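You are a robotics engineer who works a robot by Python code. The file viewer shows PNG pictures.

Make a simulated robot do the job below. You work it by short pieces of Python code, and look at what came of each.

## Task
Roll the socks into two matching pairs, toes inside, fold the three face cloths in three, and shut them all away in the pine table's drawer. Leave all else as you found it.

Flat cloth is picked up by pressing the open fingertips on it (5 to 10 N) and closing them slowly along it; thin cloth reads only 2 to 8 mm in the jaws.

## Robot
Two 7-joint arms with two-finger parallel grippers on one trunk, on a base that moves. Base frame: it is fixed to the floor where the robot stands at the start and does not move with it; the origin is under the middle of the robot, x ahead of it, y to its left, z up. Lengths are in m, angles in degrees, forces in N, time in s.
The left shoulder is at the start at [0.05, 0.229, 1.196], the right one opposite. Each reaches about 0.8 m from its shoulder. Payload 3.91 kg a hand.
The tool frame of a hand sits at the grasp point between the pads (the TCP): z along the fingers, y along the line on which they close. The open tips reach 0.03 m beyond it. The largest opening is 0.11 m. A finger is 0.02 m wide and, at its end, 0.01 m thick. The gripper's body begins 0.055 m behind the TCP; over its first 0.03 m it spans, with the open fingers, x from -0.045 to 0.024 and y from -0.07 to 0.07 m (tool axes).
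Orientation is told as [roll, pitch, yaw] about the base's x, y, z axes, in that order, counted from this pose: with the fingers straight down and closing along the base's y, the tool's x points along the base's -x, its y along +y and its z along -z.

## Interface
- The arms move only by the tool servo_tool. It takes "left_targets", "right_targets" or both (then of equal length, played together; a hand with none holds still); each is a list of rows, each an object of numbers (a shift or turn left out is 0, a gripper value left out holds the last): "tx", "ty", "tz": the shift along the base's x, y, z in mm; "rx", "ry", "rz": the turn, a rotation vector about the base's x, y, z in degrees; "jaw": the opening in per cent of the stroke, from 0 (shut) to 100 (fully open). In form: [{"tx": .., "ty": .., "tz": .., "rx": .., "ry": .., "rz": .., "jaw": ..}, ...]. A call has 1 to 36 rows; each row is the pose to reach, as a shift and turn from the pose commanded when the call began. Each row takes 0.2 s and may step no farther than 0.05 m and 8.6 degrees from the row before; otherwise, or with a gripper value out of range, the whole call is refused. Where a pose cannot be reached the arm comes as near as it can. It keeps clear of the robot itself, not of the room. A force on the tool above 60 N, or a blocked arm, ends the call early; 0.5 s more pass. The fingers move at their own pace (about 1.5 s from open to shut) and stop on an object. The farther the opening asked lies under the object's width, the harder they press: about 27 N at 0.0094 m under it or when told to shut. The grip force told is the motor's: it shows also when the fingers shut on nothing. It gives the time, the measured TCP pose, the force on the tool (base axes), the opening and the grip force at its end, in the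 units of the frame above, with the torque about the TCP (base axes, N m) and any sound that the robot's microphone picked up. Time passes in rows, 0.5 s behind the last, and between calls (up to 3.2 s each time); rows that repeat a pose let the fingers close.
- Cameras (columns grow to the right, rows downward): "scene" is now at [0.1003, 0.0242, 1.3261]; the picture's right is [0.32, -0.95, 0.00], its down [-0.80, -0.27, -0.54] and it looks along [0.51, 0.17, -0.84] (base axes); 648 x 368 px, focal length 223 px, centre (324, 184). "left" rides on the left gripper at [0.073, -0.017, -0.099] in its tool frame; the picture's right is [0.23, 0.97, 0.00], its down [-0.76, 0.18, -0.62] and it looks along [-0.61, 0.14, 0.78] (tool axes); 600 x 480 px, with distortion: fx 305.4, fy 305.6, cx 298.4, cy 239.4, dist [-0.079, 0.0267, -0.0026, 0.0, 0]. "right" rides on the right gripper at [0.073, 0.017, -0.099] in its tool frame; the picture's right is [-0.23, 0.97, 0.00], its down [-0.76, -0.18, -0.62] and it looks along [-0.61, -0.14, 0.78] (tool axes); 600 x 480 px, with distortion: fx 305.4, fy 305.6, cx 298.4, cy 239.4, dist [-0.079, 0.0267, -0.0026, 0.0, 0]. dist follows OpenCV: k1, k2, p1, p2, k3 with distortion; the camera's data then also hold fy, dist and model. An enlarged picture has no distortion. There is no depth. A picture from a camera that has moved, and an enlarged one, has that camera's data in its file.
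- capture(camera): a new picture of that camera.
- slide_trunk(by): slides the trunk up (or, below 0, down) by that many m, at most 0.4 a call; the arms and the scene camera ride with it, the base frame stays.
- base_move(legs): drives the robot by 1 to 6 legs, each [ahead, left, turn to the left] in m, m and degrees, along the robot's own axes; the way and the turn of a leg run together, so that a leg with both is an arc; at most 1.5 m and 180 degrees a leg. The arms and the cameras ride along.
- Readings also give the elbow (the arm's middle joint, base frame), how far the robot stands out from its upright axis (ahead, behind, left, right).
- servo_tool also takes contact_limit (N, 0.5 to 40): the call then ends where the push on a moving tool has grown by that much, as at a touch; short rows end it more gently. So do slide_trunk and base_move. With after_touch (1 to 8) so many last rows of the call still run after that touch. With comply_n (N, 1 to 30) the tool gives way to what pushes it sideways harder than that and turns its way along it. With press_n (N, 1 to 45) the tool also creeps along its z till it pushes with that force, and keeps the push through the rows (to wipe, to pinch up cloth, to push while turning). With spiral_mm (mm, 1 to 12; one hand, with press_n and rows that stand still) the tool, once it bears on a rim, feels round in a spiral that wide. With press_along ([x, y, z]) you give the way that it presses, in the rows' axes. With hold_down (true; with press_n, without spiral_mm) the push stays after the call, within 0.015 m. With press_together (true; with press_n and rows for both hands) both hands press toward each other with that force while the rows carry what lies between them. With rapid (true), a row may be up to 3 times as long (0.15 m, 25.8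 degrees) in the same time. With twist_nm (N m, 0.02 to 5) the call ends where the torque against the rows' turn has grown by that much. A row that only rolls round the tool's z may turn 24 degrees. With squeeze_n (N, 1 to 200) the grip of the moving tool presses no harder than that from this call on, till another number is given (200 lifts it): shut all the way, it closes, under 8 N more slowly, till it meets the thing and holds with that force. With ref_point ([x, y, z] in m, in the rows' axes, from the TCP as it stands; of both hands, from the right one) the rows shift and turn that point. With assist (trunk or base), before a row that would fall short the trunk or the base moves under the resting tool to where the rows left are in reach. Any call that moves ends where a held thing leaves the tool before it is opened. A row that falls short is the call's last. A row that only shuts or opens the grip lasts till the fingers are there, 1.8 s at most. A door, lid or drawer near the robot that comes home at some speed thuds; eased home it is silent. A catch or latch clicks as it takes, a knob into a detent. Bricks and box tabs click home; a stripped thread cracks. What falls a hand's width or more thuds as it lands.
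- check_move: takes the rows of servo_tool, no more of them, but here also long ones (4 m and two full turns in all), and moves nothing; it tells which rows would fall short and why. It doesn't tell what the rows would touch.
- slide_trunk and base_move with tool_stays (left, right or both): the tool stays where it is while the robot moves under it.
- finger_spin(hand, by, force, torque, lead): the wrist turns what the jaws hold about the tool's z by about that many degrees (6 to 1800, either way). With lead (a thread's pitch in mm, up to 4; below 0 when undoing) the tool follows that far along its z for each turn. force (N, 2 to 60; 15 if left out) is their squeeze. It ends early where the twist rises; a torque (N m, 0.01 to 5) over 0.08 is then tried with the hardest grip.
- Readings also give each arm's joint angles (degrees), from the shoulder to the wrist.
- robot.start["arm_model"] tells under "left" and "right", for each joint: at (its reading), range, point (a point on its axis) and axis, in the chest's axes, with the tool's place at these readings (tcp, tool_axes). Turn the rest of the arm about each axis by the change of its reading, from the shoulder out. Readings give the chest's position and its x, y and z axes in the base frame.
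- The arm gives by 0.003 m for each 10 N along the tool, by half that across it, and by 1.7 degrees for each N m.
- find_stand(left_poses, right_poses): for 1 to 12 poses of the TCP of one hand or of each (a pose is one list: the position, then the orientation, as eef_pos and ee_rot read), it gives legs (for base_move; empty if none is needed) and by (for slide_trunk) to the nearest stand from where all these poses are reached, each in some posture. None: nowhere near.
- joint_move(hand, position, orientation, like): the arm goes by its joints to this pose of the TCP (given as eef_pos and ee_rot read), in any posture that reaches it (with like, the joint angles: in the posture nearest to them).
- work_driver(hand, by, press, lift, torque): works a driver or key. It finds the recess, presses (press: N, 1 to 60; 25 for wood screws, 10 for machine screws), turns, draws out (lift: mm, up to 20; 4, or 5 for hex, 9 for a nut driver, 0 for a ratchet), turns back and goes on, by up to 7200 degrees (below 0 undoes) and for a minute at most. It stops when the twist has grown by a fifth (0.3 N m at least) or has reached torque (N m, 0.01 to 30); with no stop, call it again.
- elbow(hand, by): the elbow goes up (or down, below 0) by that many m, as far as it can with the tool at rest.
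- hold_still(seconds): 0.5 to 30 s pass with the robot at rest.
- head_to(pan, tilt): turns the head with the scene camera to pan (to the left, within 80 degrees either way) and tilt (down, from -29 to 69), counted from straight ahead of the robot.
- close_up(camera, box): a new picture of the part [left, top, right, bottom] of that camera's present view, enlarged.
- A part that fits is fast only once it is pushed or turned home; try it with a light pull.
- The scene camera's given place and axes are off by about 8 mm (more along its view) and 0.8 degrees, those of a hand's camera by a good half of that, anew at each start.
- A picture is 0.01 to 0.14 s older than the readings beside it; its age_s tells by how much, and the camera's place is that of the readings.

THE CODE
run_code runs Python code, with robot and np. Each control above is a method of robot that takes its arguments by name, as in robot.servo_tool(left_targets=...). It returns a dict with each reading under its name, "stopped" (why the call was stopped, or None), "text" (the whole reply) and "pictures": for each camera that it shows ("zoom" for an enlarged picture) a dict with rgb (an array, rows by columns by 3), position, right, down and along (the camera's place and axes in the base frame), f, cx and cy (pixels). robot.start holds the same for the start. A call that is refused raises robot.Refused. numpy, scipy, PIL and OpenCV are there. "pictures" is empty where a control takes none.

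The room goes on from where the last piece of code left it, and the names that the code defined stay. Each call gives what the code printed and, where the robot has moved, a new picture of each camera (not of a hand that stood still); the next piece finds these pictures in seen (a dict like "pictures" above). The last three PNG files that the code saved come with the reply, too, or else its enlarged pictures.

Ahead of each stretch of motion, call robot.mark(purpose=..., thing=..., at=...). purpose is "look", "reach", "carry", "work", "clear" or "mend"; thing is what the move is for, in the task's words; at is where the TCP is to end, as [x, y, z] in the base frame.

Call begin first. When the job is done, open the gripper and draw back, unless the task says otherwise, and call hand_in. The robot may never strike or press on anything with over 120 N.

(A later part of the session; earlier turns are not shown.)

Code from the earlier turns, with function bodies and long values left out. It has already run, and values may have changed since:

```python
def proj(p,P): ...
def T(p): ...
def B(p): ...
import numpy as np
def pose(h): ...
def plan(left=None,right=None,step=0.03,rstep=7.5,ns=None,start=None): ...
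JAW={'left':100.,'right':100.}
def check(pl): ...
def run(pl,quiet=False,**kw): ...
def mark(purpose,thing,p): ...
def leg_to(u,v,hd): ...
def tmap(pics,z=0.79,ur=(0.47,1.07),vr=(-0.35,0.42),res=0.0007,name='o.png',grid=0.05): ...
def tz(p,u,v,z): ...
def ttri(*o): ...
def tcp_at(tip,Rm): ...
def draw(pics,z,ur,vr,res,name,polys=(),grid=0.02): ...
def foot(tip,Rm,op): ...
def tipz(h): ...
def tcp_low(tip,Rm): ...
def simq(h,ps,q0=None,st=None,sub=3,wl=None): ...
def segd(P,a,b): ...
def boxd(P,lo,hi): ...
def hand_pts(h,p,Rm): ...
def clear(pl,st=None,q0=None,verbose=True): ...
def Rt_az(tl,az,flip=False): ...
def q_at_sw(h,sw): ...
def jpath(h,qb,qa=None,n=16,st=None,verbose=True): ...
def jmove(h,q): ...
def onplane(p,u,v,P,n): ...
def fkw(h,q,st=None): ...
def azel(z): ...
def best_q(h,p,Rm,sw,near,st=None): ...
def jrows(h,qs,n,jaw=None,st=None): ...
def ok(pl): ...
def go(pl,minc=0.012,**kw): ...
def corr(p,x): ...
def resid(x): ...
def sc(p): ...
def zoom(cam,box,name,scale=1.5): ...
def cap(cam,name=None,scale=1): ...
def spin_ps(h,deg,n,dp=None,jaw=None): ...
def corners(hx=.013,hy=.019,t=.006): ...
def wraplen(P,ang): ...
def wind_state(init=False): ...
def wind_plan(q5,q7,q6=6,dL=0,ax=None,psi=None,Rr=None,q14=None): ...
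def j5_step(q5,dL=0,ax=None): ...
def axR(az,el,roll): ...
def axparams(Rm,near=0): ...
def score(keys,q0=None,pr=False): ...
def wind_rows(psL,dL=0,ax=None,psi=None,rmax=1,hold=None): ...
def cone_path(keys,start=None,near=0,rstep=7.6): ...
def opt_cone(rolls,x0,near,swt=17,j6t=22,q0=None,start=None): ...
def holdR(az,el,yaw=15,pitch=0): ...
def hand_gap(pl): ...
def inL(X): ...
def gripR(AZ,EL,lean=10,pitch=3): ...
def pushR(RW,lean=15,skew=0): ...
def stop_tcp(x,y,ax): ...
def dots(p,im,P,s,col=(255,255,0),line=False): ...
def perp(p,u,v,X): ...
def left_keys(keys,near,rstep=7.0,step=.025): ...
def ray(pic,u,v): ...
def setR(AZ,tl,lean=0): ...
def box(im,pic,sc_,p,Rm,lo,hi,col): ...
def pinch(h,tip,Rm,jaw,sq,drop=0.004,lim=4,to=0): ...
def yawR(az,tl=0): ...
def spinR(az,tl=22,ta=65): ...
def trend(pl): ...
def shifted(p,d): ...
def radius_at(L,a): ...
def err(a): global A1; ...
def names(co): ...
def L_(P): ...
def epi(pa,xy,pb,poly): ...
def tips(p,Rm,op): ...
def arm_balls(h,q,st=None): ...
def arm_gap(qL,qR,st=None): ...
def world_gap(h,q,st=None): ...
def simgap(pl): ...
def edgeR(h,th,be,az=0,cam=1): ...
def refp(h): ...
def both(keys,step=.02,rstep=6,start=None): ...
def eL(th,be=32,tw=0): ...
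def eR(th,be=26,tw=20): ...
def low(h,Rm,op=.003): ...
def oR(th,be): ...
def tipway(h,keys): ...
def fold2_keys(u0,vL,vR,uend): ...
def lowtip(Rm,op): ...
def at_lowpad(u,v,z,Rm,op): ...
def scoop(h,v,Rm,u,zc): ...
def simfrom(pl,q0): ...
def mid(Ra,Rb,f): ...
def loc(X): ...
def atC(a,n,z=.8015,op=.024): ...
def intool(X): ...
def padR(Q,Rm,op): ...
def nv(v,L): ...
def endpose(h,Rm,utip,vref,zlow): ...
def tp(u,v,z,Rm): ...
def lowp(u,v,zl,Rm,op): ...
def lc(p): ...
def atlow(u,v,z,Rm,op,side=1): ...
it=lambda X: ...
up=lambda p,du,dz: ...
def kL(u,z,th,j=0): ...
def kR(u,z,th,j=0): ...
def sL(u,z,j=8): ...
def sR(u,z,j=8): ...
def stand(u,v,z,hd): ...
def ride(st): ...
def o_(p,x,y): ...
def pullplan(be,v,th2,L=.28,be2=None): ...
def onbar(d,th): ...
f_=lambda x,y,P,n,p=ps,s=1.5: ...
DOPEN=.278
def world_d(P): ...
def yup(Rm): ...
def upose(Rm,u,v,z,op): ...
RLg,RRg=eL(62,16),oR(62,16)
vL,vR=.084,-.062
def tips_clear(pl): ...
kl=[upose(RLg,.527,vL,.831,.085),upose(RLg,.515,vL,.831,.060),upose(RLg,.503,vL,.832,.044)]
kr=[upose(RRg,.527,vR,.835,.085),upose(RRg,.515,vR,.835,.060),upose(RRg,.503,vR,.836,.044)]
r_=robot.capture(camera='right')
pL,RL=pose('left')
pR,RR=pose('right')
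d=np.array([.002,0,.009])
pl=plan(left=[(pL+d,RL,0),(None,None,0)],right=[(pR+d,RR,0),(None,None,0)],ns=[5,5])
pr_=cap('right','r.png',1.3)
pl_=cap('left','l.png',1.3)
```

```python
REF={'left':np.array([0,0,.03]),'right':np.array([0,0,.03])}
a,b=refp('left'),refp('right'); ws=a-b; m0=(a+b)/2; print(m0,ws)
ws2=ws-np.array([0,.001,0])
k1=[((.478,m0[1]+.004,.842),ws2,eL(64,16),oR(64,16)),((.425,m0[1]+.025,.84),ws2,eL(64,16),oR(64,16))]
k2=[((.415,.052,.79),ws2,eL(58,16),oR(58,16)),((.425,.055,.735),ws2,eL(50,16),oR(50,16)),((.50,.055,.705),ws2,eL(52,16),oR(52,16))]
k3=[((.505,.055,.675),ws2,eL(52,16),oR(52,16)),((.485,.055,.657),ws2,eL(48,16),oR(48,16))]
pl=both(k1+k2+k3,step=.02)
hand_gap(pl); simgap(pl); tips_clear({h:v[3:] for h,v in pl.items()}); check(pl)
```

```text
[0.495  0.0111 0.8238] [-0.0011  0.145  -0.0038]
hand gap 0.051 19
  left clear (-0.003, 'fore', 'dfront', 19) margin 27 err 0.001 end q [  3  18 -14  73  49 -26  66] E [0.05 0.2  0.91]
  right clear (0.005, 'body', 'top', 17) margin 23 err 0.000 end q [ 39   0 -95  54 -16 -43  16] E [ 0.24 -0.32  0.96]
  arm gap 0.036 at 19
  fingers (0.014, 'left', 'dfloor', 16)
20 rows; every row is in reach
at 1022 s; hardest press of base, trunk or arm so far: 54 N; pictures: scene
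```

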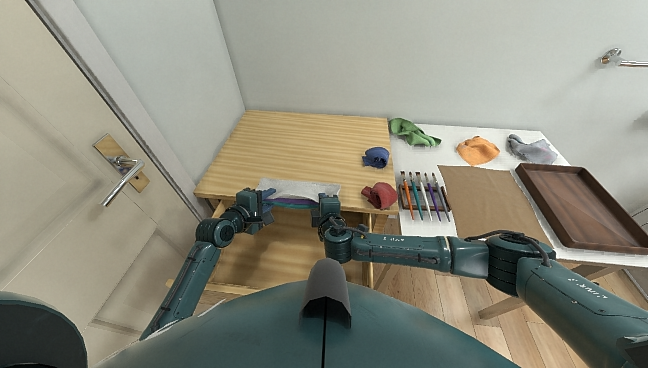

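```python
def hand_pts(h,p,Rm):
    s=-1 if h=='left' else 1
    loc=[(x,y,z) for x in(-.045,.024) for y in(-.07,-.035,0,.035,.07) for z in(-.055,-.08,-.10)]+[(-.065,y,z) for y in(-.02,.02) for z in(-.085,-.12)]
    return p+np.array(loc)@Rm.T, p+np.array([[.078,.017*s,-.108]])@Rm.T
def K(u,z,th,v=.055,be=16): return ((u,v,z),ws2,eL(th,be),oR(th,be))
for u,th in ((.47,42),(.46,40),(.47,38),(.45,36),(.46,34),(.43,30)):
    pl=both(k1+[K(.415,.79,54,.052),K(.42,.735,44),K(u,.68,th),K(u,.654,th)],step=.02)
    w,o=clear(pl,verbose=False)
    print('--',u,th); clear({h:v[-1:] for h,v in pl.items()},q0={h:o[h][-2][0] for h in o}); print('  path',w)
```

```text
-- 0.47 42
  left clear (0.004, 'fore', 'dfront', 0) margin 39 err 0.000 end q [  1  16 -10  76  42 -35  70] E [0.04 0.19 0.91]
  right clear (0.03, 'body', 'top', 0) margin 24 err 0.000 end q [ 39   1 -93  58  -7 -44   9] E [ 0.24 -0.32  0.96]
  path 0.004
-- 0.46 40
  left clear (0.005, 'fore', 'dfront', 0) margin 39 err 0.000 end q [  0  16  -9  78  40 -38  72] E [0.04 0.19 0.91]
  right clear (0.03, 'fore', 'dfront', 0) margin 25 err 0.000 end q [ 39   2 -93  61  -4 -45   7] E [ 0.24 -0.33  0.96]
  path 0.005
-- 0.47 38
  left clear (0.012, 'fore', 'dfront', 0) margin 39 err 0.000 end q [  3  16  -9  76  39 -41  74] E [0.05 0.19 0.91]
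  right clear (0.025, 'body', 'top', 0) margin 24 err 0.000 end q [ 40   1 -92  59   1 -43   4] E [ 0.25 -0.32  0.97]
  path 0.012
-- 0.45 36
  left clear (0.012, 'fore', 'dfront', 0) margin 39 err 0.000 end q [  0  16  -9  80  38 -43  76] E [0.04 0.19 0.91]
  right clear (0.036, 'fore', 'dfront', 0) margin 26 err 0.000 end q [ 39   3 -92  63   3 -46   4] E [ 0.24 -0.33  0.96]
  path 0.012
-- 0.46 34
  left clear (0.018, 'fore', 'dfront', 0) margin 39 err 0.000 end q [  3  16  -9  78  37 -46  77] E [0.05 0.19 0.91]
  right clear (0.028, 'body', 'top', 0) margin 25 err 0.000 end q [ 41   2 -92  61   8 -44   0] E [ 0.25 -0.33  0.97]
  path 0.016
-- 0.43 30
  left clear (0.021, 'fore', 'dfront', 0) margin 40 err 0.000 end q [ -1  17  -8  83  35 -51  80] E [0.03 0.2  0.91]
  right clear (0.042, 'fore', 'dfront', 0) margin 27 err 0.000 end q [ 40   4 -92  66  11 -48  -1] E [ 0.24 -0.34  0.96]
  path 0.021
at 1022 s; hardest press of base, trunk or arm so far: 54 N; pictures: none, as the robot has not moved
```

```python
mark('carry','stack of face cloths',np.array([.445,.135,.68]))
pl=both(k1+[K(.42,.795,54,.05),K(.43,.745,45)],step=.016,rstep=4)
hand_gap(pl); simgap(pl)
r=go(pl)
pr_=cap('right','r.png',1.3); pl_=cap('left','l.png',1.3)
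ps=zoom('scene',[180,170,400,300],'s.png',1.5)
```

```text
hand gap 0.051 12
  left clear (0.037, 'body', 'dfront', 11) margin 27 err 0.000 end q [-11  19  -4 103  36 -46  80] E [-0.02  0.2   0.91]
  right clear (0.038, 'body', 'dfront', 11) margin 32 err 0.000 end q [ 41   9 -92  87  -6 -64   6] E [ 0.25 -0.37  0.97]
  arm gap 0.036 at 12
  left clear (0.037, 'body', 'dfront', 11) margin 27 err 0.000 end q [-11  19  -4 103  36 -46  80] E [-0.02  0.2   0.91]
  right clear (0.038, 'body', 'dfront', 11) margin 32 err 0.000 end q [ 41   9 -92  87  -6 -64   6] E [ 0.25 -0.37  0.97]
13 rows; every row is in reach
left p [0.4089 0.1356 0.7631] z [ 0.68 -0.27 -0.68] x [-0.19 -0.96  0.19] open 0.031 grip 7.7 F [-0.6 -3.6 -1. ] q [-11  18  -3 102  35 -46  79] E [-0.02   0.201  0.911] sw 26
right p [ 0.41   -0.0256  0.7673] z [ 0.68  0.28 -0.68] x [ 0.2  -0.96 -0.2 ] open 0.0281 grip 8.1 F [-1.7  3.3 -1.3] q [ 40   9 -92  86  -7 -64   6] E [ 0.249 -0.368  0.969] sw 58
t 1026.9 chest [-0.0157 -0.1223  1.2048] hd [0.0133, -0.1228, 19.0] out [0.48, 0.3, 0.38, 0.31]
  > left joints allow a turn about the tool's z of: [360.0, -60.0]
  > right joints allow a turn about the tool's z of: [110.0, -230.0]
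  > hardest press of base, trunk or arm so far: 54 N
  > stops so far: 1
at 1028 s; hardest press of base, trunk or arm so far: 54 N; pictures: scene, right, left, r.png, l.png, s.png
```

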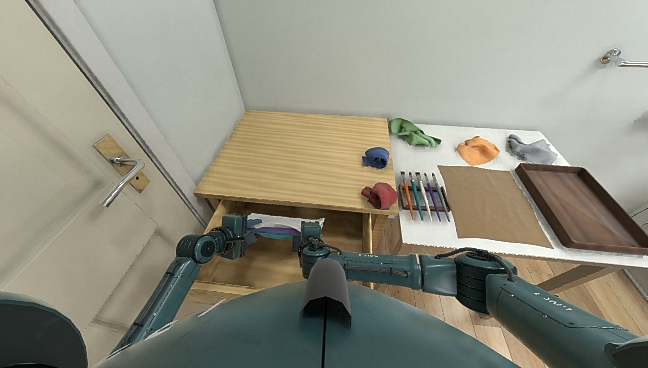

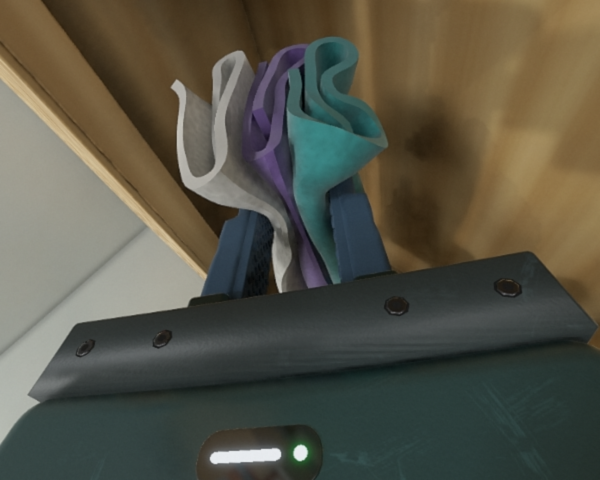

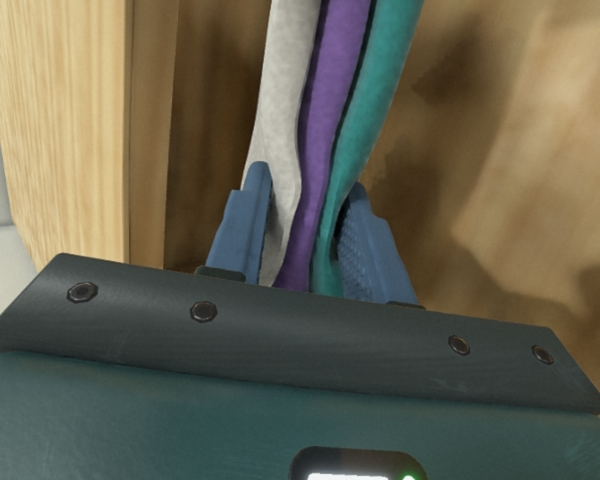

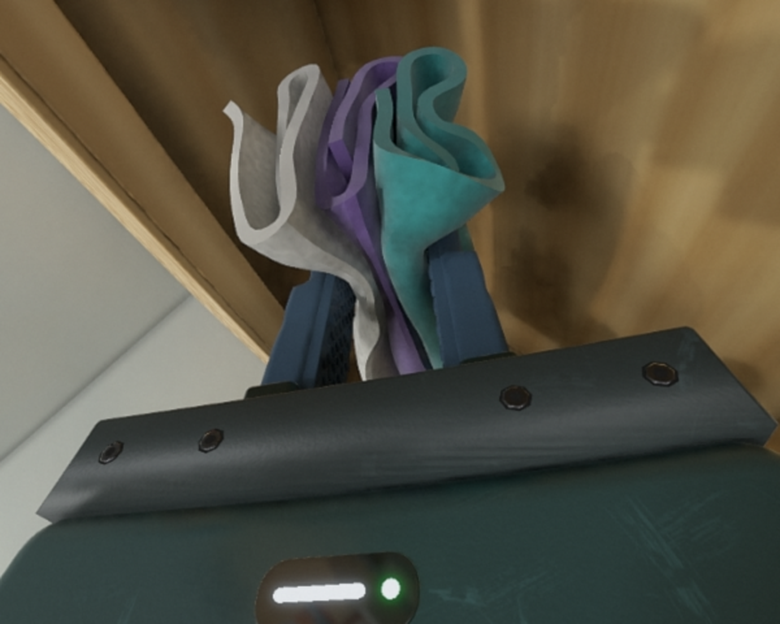

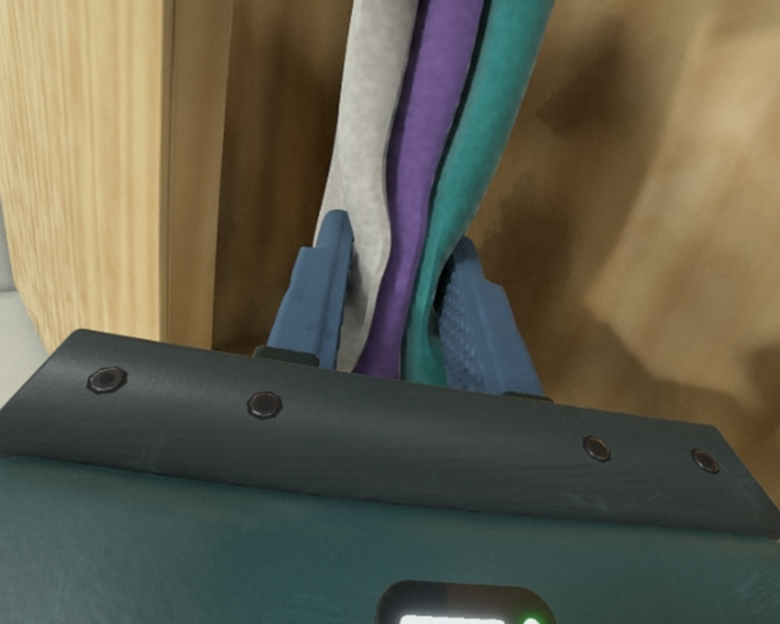

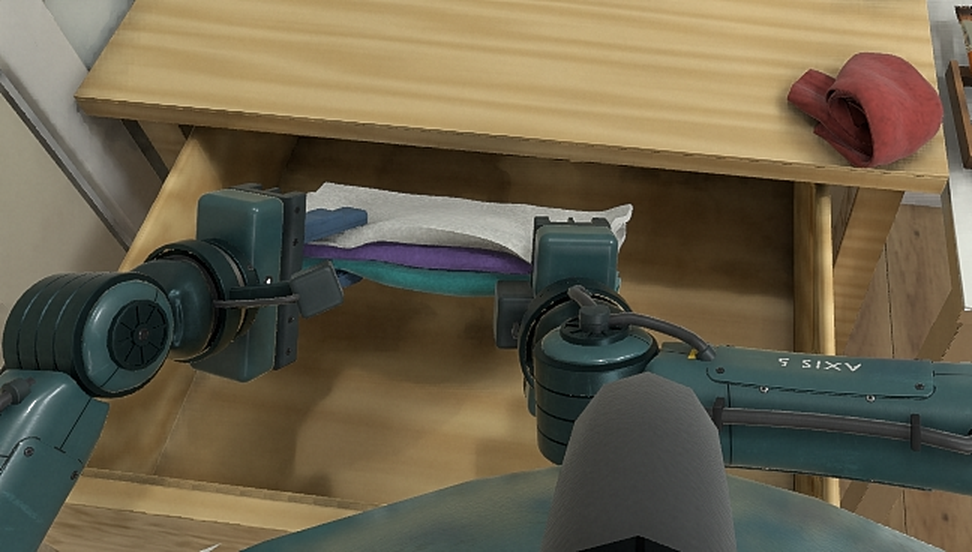

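```python
print(refp('right'))
print('teal',[np.round(onplane(pr_,x/1.3,y/1.3,(0,-.068,0),(0,1,0)),3) for x,y in [(435,48),(465,70),(432,105),(502,185),(380,92)]])
print('purple',[np.round(onplane(pr_,x/1.3,y/1.3,(0,-.061,0),(0,1,0)),3) for x,y in [(390,58),(338,208),(340,82)]])
print('grey',[np.round(onplane(pr_,x/1.3,y/1.3,(0,-.074,0),(0,1,0)),3) for x,y in [(305,67),(228,105),(248,245)]])
```

```text
[ 0.4305 -0.0173  0.747 ]
teal [array([ 0.436, -0.068,  0.699]), array([ 0.418, -0.068,  0.709]), array([ 0.415, -0.068,  0.728]), array([ 0.381, -0.068,  0.748]), array([ 0.436, -0.068,  0.727])]
purple [array([ 0.461, -0.061,  0.696]), array([ 0.418, -0.061,  0.766]), array([ 0.468, -0.061,  0.716])]
grey [array([ 0.464, -0.074,  0.731]), array([ 0.473, -0.074,  0.757]), array([ 0.412, -0.074,  0.792])]
at 1028 s; hardest press of base, trunk or arm so far: 54 N; pictures: none, as the robot has not moved
```

```python
ka=[K(.468,.718,47),K(.496,.690,48),K(.496,.678,47)]
kb=[K(.474,.666,41),K(.452,.657,36)]
pl=both(ka+kb,step=.012,rstep=3)
w,o=clear(pl)
for i in range(0,len(pl['left']),2):
    print(i,np.round(pl['left'][i][0]+.03*pl['left'][i][1][:,2],3)); clear({h:v[i:i+1] for h,v in pl.items()},q0={h:o[h][i][0] for h in o})
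tips_clear(pl); check(pl)
```

```text
left clear (0.003, 'body', 'top', 7) margin 39 err 0.000 end q [  0  16  -8  80  38 -44  76] E [0.04 0.19 0.91]
  right clear (0.005, 'body', 'top', 8) margin 24 err 0.000 end q [ 40   3 -92  63   3 -46   4] E [ 0.24 -0.33  0.97]
0 [0.439 0.127 0.736]
  left clear (0.042, 'body', 'dleft', 0) margin 41 err 0.000 end q [ -9  18  -4 100  36 -44  78] E [-0.01  0.2   0.91]
  right clear (0.044, 'body', 'dfront', 0) margin 32 err 0.000 end q [ 41   9 -92  84  -7 -61   6] E [ 0.25 -0.36  0.97]
2 [0.458 0.127 0.723]
  left clear (0.039, 'body', 'dleft', 0) margin 40 err 0.000 end q [ -6  17  -5  94  38 -41  76] E [0.01 0.2  0.91]
  right clear (0.05, 'body', 'top', 0) margin 30 err 0.000 end q [ 41   7 -92  78  -8 -57   7] E [ 0.25 -0.36  0.97]
4 [0.474 0.127 0.709]
  left clear (0.024, 'body', 'top', 0) margin 40 err 0.000 end q [ -3  17  -7  88  40 -38  73] E [0.02 0.2  0.91]
  right clear (0.03, 'body', 'top', 0) margin 29 err 0.000 end q [ 41   6 -92  71  -9 -53   8] E [ 0.25 -0.35  0.97]
6 [0.488 0.127 0.695]
  left clear (0.01, 'body', 'top', 0) margin 39 err 0.000 end q [  1  16  -8  82  42 -35  70] E [0.04 0.19 0.91]
  right clear (0.013, 'body', 'top', 0) margin 27 err 0.000 end q [ 41   4 -92  65 -11 -48   9] E [ 0.25 -0.34  0.97]
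8 [0.495 0.127 0.676]
  left clear (0.005, 'body', 'top', 0) margin 39 err 0.000 end q [  3  16 -10  76  44 -33  68] E [0.05 0.19 0.91]
  right clear (0.005, 'body', 'top', 0) margin 24 err 0.000 end q [ 40   1 -92  58 -11 -44  11] E [ 0.25 -0.32  0.97]
10 [0.481 0.127 0.668]
  left clear (0.015, 'fore', 'dfront', 0) margin 39 err 0.000 end q [  2  16  -9  77  41 -37  71] E [0.05 0.19 0.91]
  right clear (0.013, 'body', 'top', 0) margin 25 err 0.000 end q [ 40   2 -92  60  -6 -45   8] E [ 0.25 -0.33  0.97]
12 [0.462 0.127 0.66 ]
  left clear (0.016, 'fore', 'dfront', 0) margin 39 err 0.000 end q [  1  16  -9  79  39 -41  74] E [0.04 0.19 0.91]
  right clear (0.026, 'body', 'top', 0) margin 26 err 0.000 end q [ 40   3 -92  62   0 -45   5] E [ 0.24 -0.33  0.97]
  fingers (0.015, 'left', 'dfloor', 13)
14 rows; every row is in reach
at 1030 s; hardest press of base, trunk or arm so far: 54 N; pictures: scene
```

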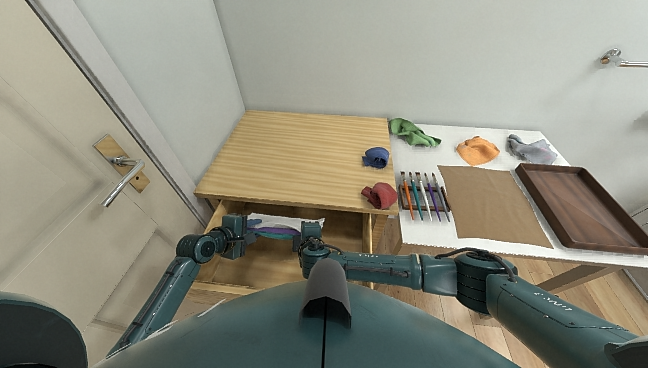

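```python
vS=.070
ka=[K(.462,.716,46,.065),K(.482,.690,46,vS),K(.482,.679,45,vS)]
kb=[K(.460,.667,39,vS),K(.438,.657,33,vS)]
pl=both(ka+kb,step=.012,rstep=3); simgap(pl); check(pl)
pl=both(ka,step=.012,rstep=3)
r=go(pl,minc=.010)
pr_=cap('right','r.png',1.3); pl_=cap('left','l.png',1.3)
ps=zoom('scene',[180,170,400,300],'s.png',1.5)
```

```text
left clear (0.013, 'body', 'top', 7) margin 41 err 0.000 end q [ -1  18  -8  82  39 -47  77] E [0.03 0.2  0.91]
  right clear (0.015, 'body', 'top', 7) margin 23 err 0.000 end q [ 40   1 -92  63   7 -47   1] E [ 0.24 -0.32  0.96]
  arm gap 0.036 at 13
14 rows; every row is in reach
  left clear (0.013, 'body', 'top', 7) margin 41 err 0.000 end q [  1  18  -8  78  45 -36  68] E [0.04 0.2  0.91]
  right clear (0.015, 'body', 'top', 7) margin 23 err 0.000 end q [ 40   0 -92  59  -8 -46   9] E [ 0.24 -0.32  0.97]
8 rows; every row is in reach
left p [0.4608 0.15   0.6966] z [ 0.68 -0.28 -0.68] x [-0.2  -0.96  0.2 ] open 0.031 grip 8.4 F [-0.6 -4.5 -0.9] q [  1  18  -9  78  46 -35  68] E [0.043 0.204 0.91 ] sw 29
right p [ 0.4611 -0.01    0.7012] z [ 0.68  0.28 -0.68] x [ 0.2  -0.96 -0.2 ] open 0.0281 grip 8.1 F [-1.6  4.4 -1.2] q [ 40   0 -93  59  -8 -46   9] E [ 0.245 -0.315  0.968] sw 62
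t 1034.9 chest [-0.0158 -0.1223  1.2053] hd [0.0133, -0.1228, 19.0] out [0.53, 0.3, 0.38, 0.3]
  > left joints allow a turn about the tool's z of: [360.0, -80.0]
  > right joints allow a turn about the tool's z of: [90.0, -220.0]
  > hardest press of base, trunk or arm so far: 54 N
  > stops so far: 1
at 1036 s; hardest press of base, trunk or arm so far: 54 N; pictures: scene, right, left, r.png, l.png, s.png
```

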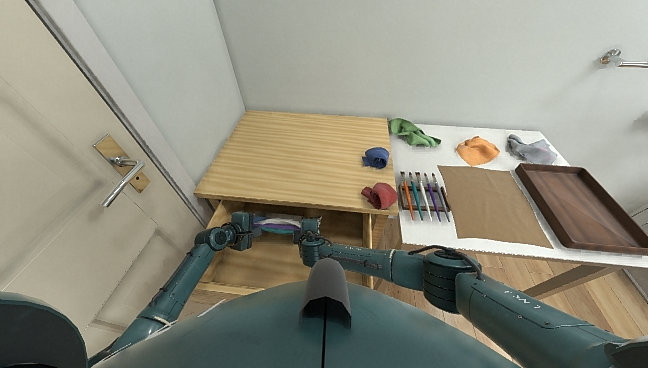

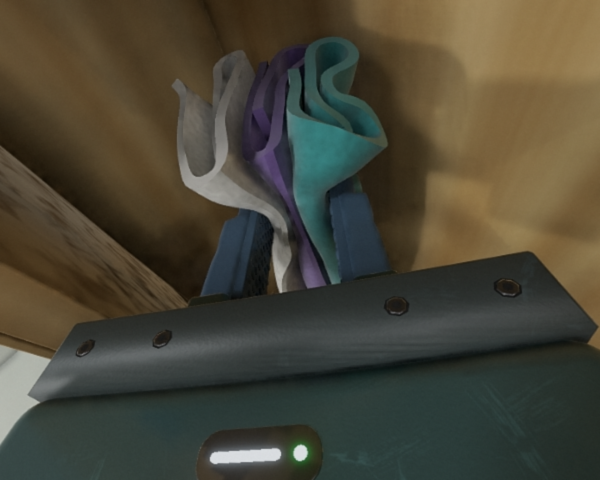

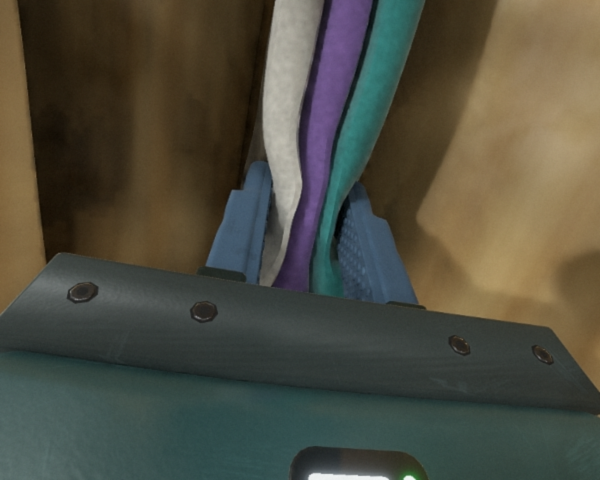

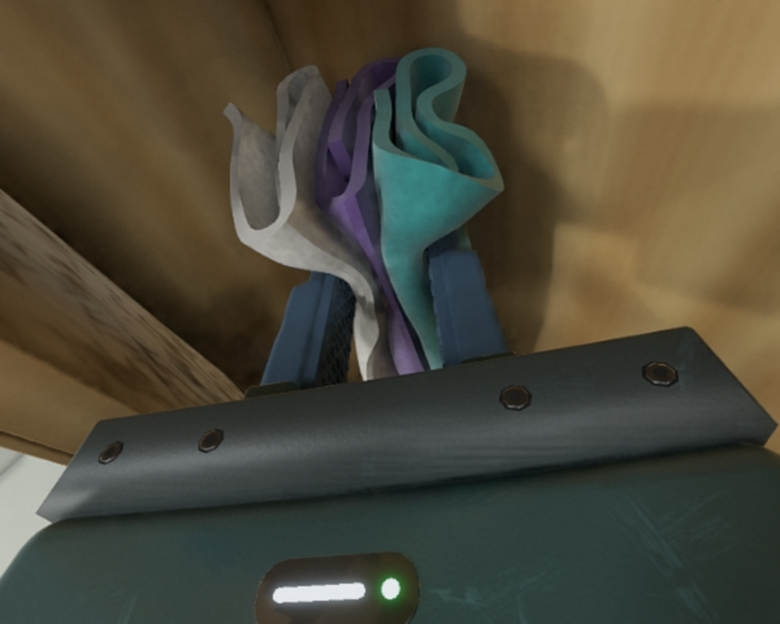

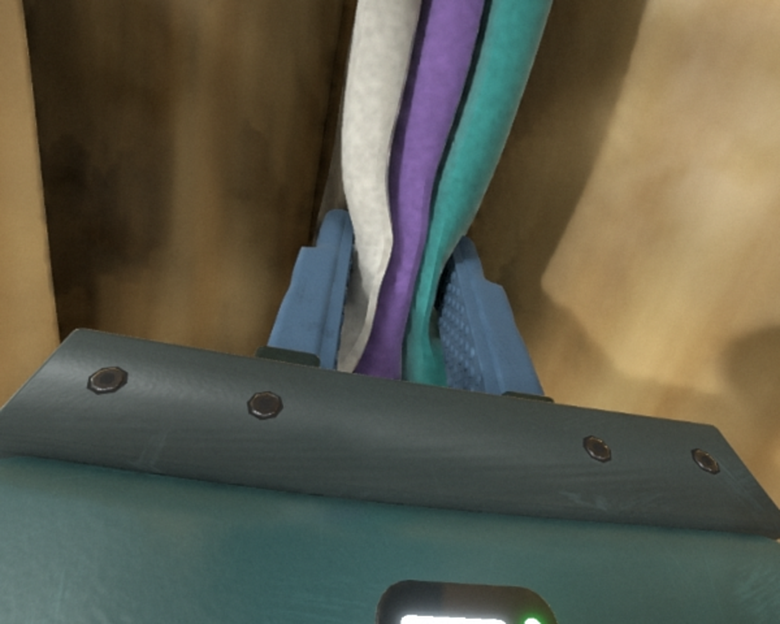

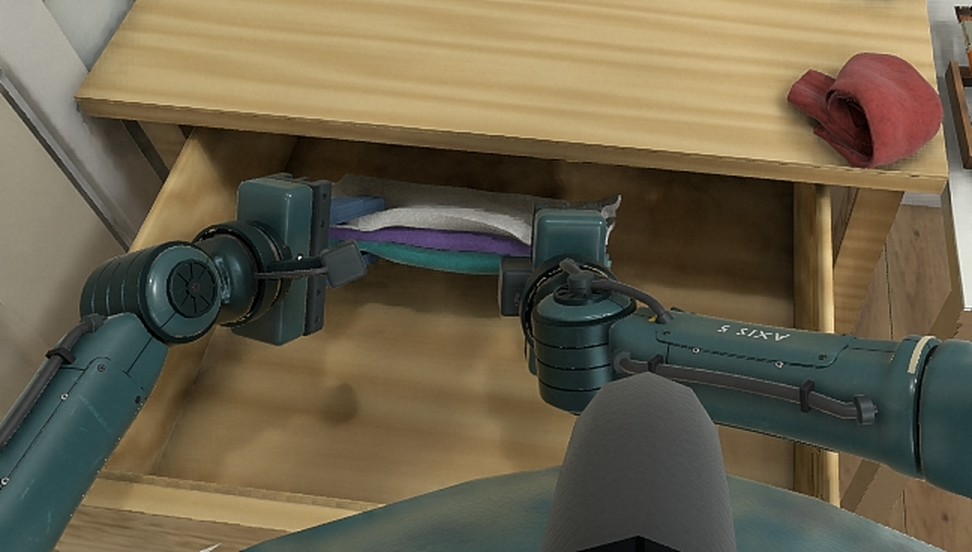

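```python
for z in (.61,.62,.63,.64):
    print(z,'earlier left: u=%.3f'%(.479+(.777-z)*.8),' right now',[np.round(onplane(pr_,x/1.3,y/1.3,(0,0,z),(0,0,1))[0],3) for x,y in [(263,3),(289,75)]],' left now',[np.round(onplane(lc(pl_),x/1.3,y/1.3,(0,0,z),(0,0,1))[0],3) for x,y in [(345,20),(316,210)]])
print('teal',[np.round(onplane(pr_,x/1.3,y/1.3,(0,-.053,0),(0,1,0)),3) for x,y in [(435,48),(465,70)]],'purple',np.round(onplane(pr_,390/1.3,60/1.3,(0,-.046,0),(0,1,0)),3))
```

```text
0.61 earlier left: u=0.613  right now [np.float64(0.616), np.float64(0.619)]  left now [np.float64(0.612), np.float64(0.61)]
0.62 earlier left: u=0.605  right now [np.float64(0.6), np.float64(0.602)]  left now [np.float64(0.6), np.float64(0.599)]
0.63 earlier left: u=0.597  right now [np.float64(0.583), np.float64(0.585)]  left now [np.float64(0.588), np.float64(0.587)]
0.64 earlier left: u=0.589  right now [np.float64(0.566), np.float64(0.568)]  left now [np.float64(0.576), np.float64(0.575)]
teal [array([ 0.487, -0.053,  0.634]), array([ 0.468, -0.053,  0.644])] purple [ 0.51  -0.046  0.633]
at 1036 s; hardest press of base, trunk or arm so far: 54 N; pictures: none, as the robot has not moved
```

```python
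FL=.616
_wd=world_d
def world_d(P):
    d=_wd(P); d['dfloor']=boxd(P,[.5-DOPEN,-.21,.60],[.9,.27,FL]); d['dback']=boxd(P,[.885-DOPEN,-.21,.60],[.90-DOPEN,.27,.77]); return d
ws2=ws-np.array([0,.002,0])
kb=[K(.482,.661,42,vS),K(.462,.652,36,vS),K(.440,.643,31,vS)]
pl=both(kb,step=.008,rstep=2.5); tips_clear(pl)
r=go(pl,minc=.003,contact_limit=6)
pr_=cap('right','r.png',1.3); pl_=cap('left','l.png',1.3)
ps=zoom('scene',[180,170,400,300],'s.png',1.5)
```

```text
fingers (0.018, 'left', 'dfloor', 8)
  left clear (0.012, 'fore', 'dfront', 2) margin 40 err 0.000 end q [  1  18  -9  77  40 -47  77] E [0.04 0.2  0.91]
  right clear (0.014, 'body', 'top', 1) margin 21 err 0.000 end q [ 40  -1 -93  58  10 -44   0] E [ 0.24 -0.31  0.97]
9 rows; every row is in reach
left p [0.4247 0.1501 0.6667] z [ 0.49 -0.27 -0.83] x [-0.14 -0.96  0.24] open 0.0297 grip 8.0 F [-0.1 -3.6  0. ] q [  1  18  -9  78  39 -48  77] E [0.044 0.203 0.91 ] sw 28
right p [ 0.4261 -0.0093  0.6697] z [ 0.49  0.27 -0.83] x [ 0.14 -0.96 -0.23] open 0.0278 grip 7.9 F [-1.   4.  -0.5] q [ 39  -1 -92  57  10 -44  -1] E [ 0.241 -0.312  0.966] sw 60
t 1040.8 chest [-0.0157 -0.1224  1.2053] hd [0.0133, -0.1228, 19.0] out [0.5, 0.3, 0.38, 0.3]
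  > left joints allow a turn about the tool's z of: [360.0, -90.0]
  > right joints allow a turn about the tool's z of: [90.0, -210.0]
  > hardest press of base, trunk or arm so far: 54 N
  > stops so far: 1
at 1042 s; hardest press of base, trunk or arm so far: 54 N; pictures: scene, right, left, r.png, l.png, s.png
```

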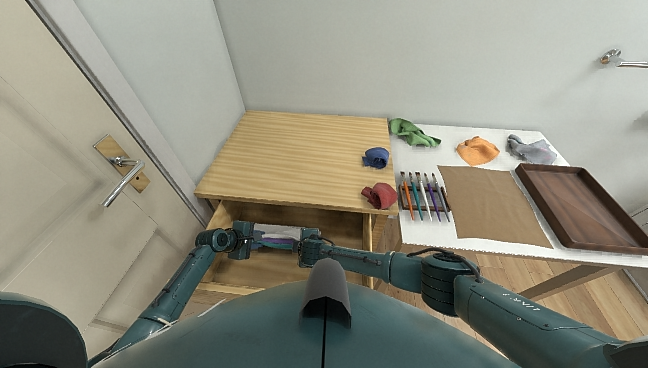

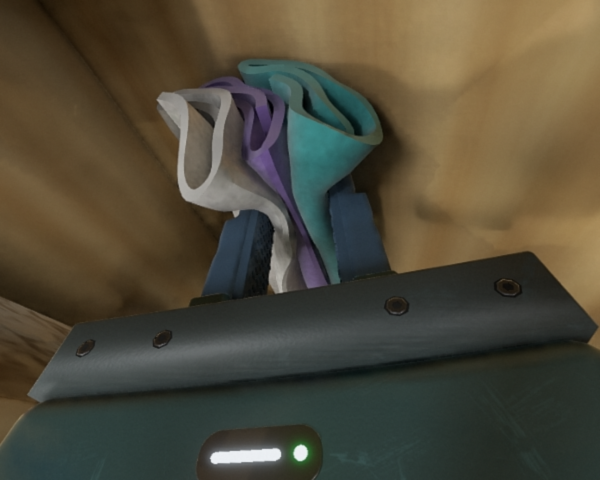

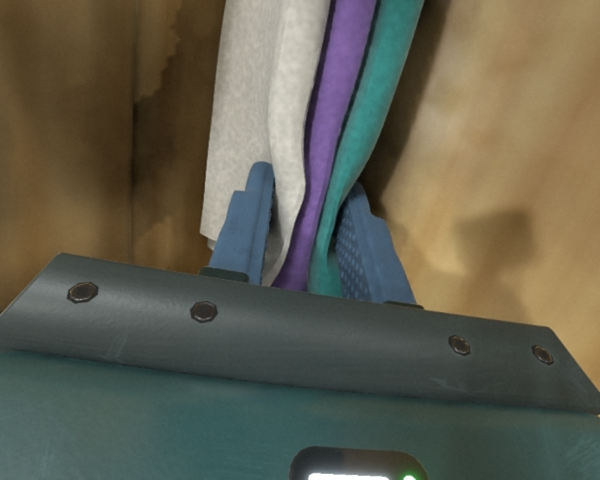

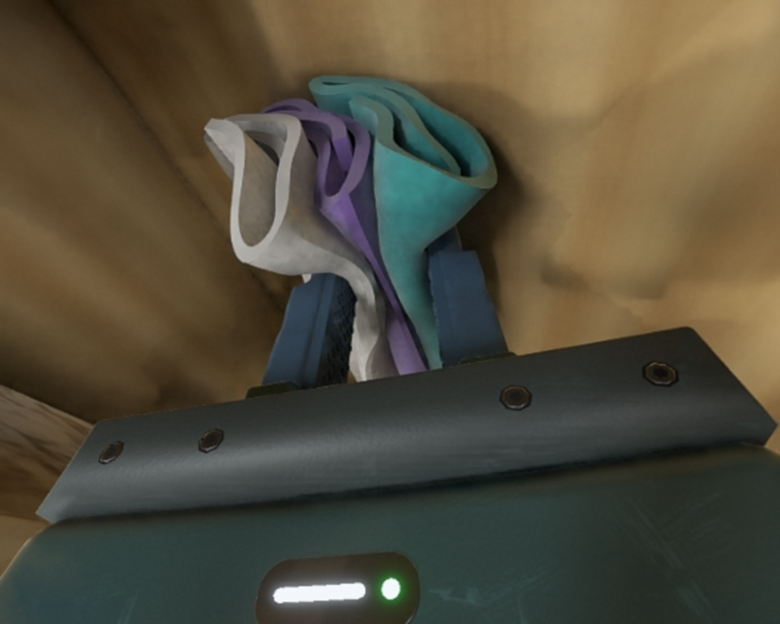

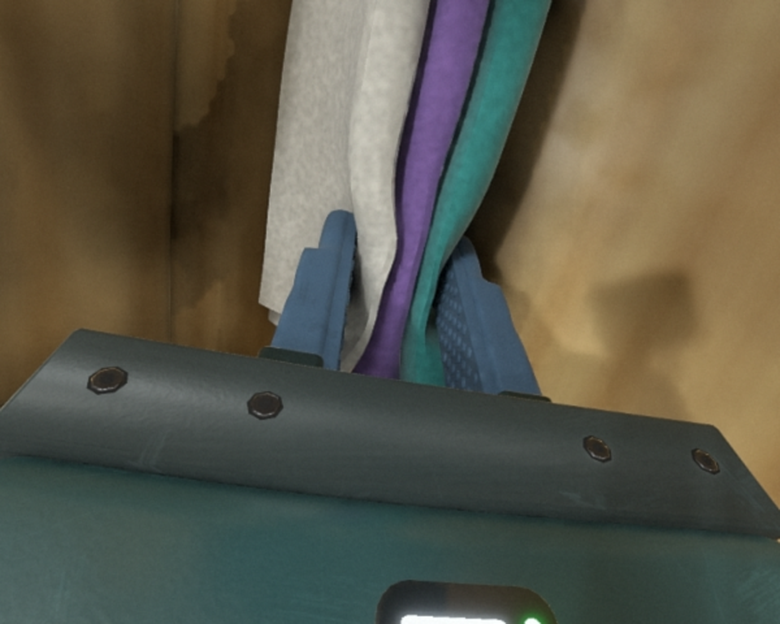

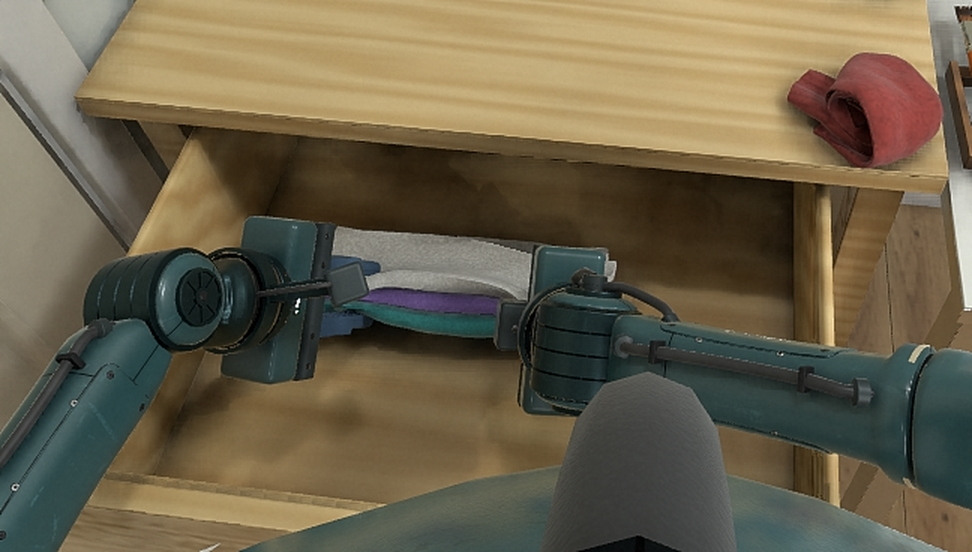

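```python
pL,RL=pose('left'); pR,RR=pose('right')
JAW['left']=27.; JAW['right']=25.
mark('clear','stack of face cloths',pL+np.array([-.035,0,.07]))
d1=np.array([-.004,0,.001]); d2=np.array([-.015,0,.006]); d3=np.array([-.031,0,.013])
pl=plan(left=[(pL+d1,RL,34),(pL+d2,RL,54),(pL+d3,RL,75)],right=[(pR+d1,RR,33),(pR+d2,RR,53),(pR+d3,RR,74)],ns=[2,4,4])
tips_clear(pl)
r=go(pl,minc=.003)
pr_=cap('right','r.png',1.3); pl_=cap('left','l.png',1.3)
ps=zoom('scene',[180,170,400,300],'s.png',1.5)
```

```text
fingers (0.009, 'left', 'dfloor', 4)
  left clear (0.014, 'fore', 'dfront', 5) margin 41 err 0.000 end q [ -5  19  -7  87  38 -49  80] E [0.01 0.21 0.91]
  right clear (0.026, 'fore', 'dfront', 9) margin 22 err 0.000 end q [ 38   2 -92  67   7 -51   2] E [ 0.24 -0.33  0.96]
10 rows; every row is in reach
left p [0.3939 0.1502 0.6796] z [ 0.49 -0.27 -0.83] x [-0.14 -0.96  0.23] open 0.0823 grip 0.1 F [-0.5 -1.4 -0.4] q [ -5  19  -7  87  38 -50  80] E [0.009 0.208 0.911] sw 30
right p [ 0.396  -0.0106  0.6822] z [ 0.49  0.27 -0.83] x [ 0.14 -0.96 -0.23] open 0.081 grip 0.1 F [-1.5  1.4 -0.9] q [ 38   2 -92  67   7 -51   1] E [ 0.236 -0.329  0.959] sw 57
t 1044.4 chest [-0.0158 -0.1224  1.2053] hd [0.0133, -0.1228, 19.0] out [0.49, 0.3, 0.39, 0.3]
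  > left joints allow a turn about the tool's z of: [360.0, -80.0]
  > right joints allow a turn about the tool's z of: [90.0, -220.0]
  > hardest press of base, trunk or arm so far: 54 N
  > stops so far: 1
at 1044 s; hardest press of base, trunk or arm so far: 54 N; pictures: scene, right, left, r.png, l.png, s.png
```

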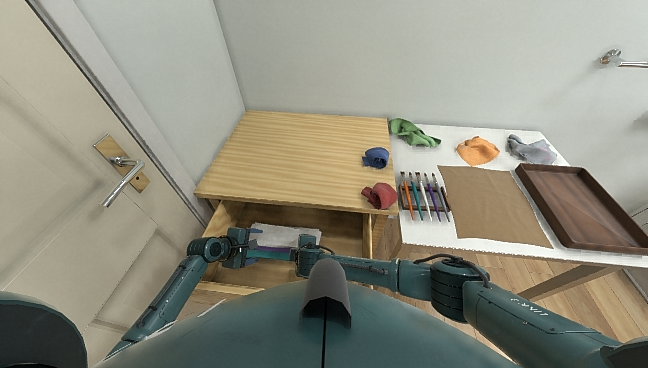

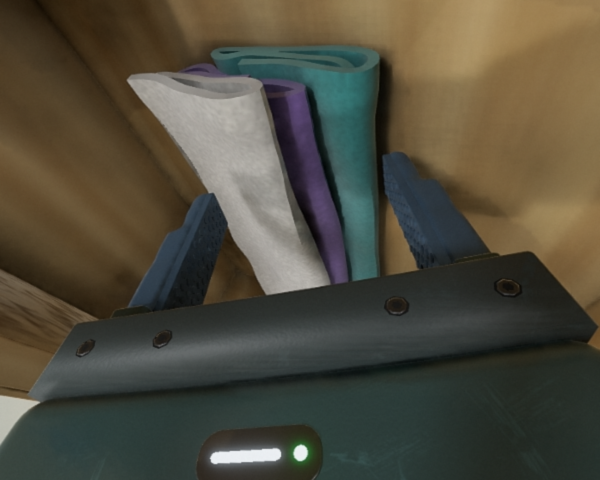

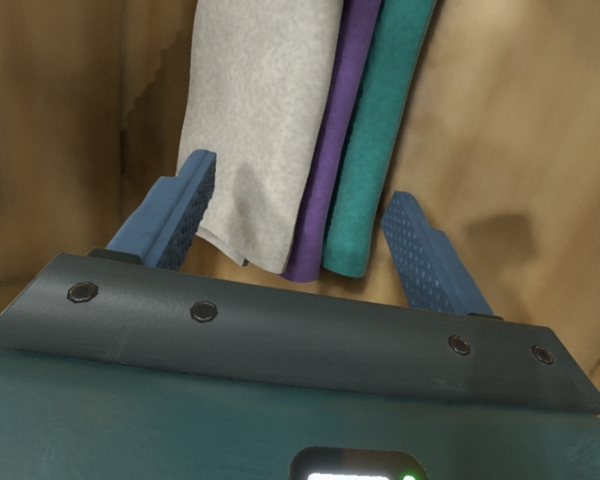

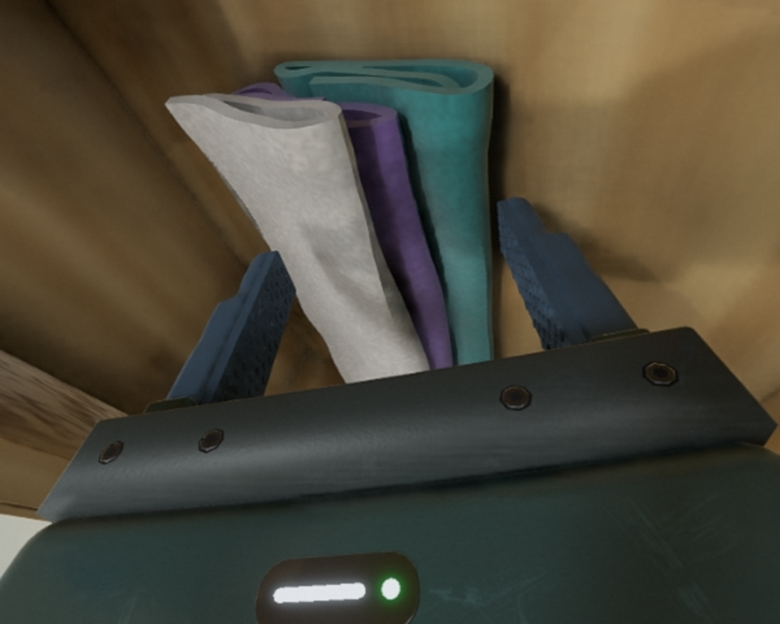

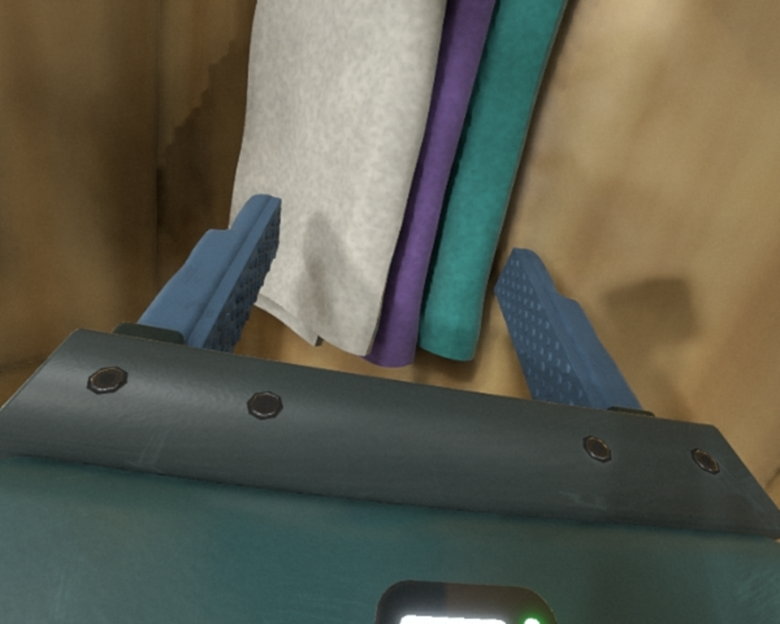

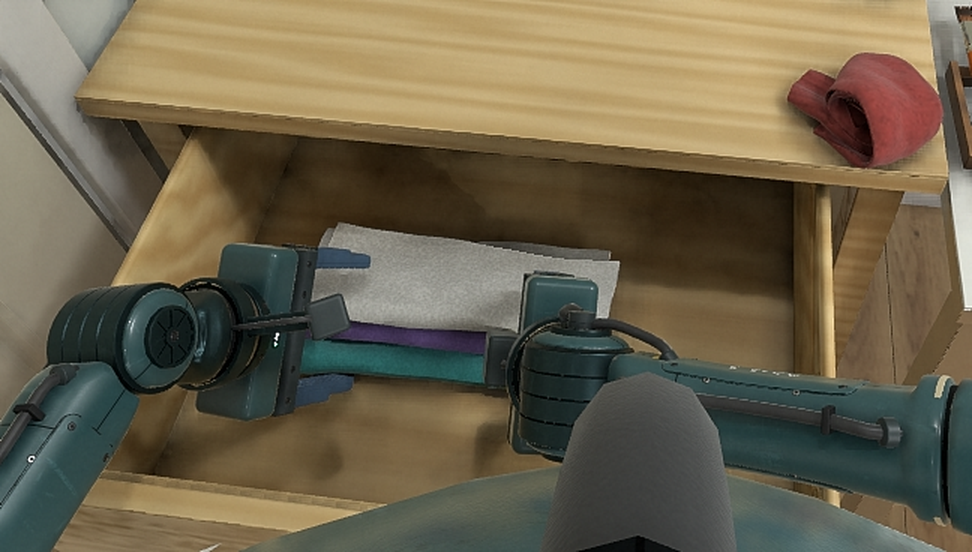

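```python
print('teal near',[np.round(tz(ps,x/1.5,y/1.5,.62),3) for x,y in [(305,370),(483,384)]],'grey',[np.round(tz(ps,x/1.5,y/1.5,.665),3) for x,y in [(338,222),(620,261),(350,318)]])
zs=zoom('scene',[335,138,420,218],'s.png',2)
zs2=zoom('scene',[352,178,406,214],'s2.png',1.5)
zs3=zoom('scene',[352,140,402,172],'s3.png',1.5)
```

```text
teal near [array([0.373, 0.182, 0.62 ]), array([0.378, 0.037, 0.62 ])] grey [array([0.485, 0.18 , 0.665]), array([ 0.475, -0.063,  0.665]), array([0.401, 0.143, 0.665])]
at 1044 s; hardest press of base, trunk or arm so far: 54 N; pictures: s.png, s2.png, s3.png
```

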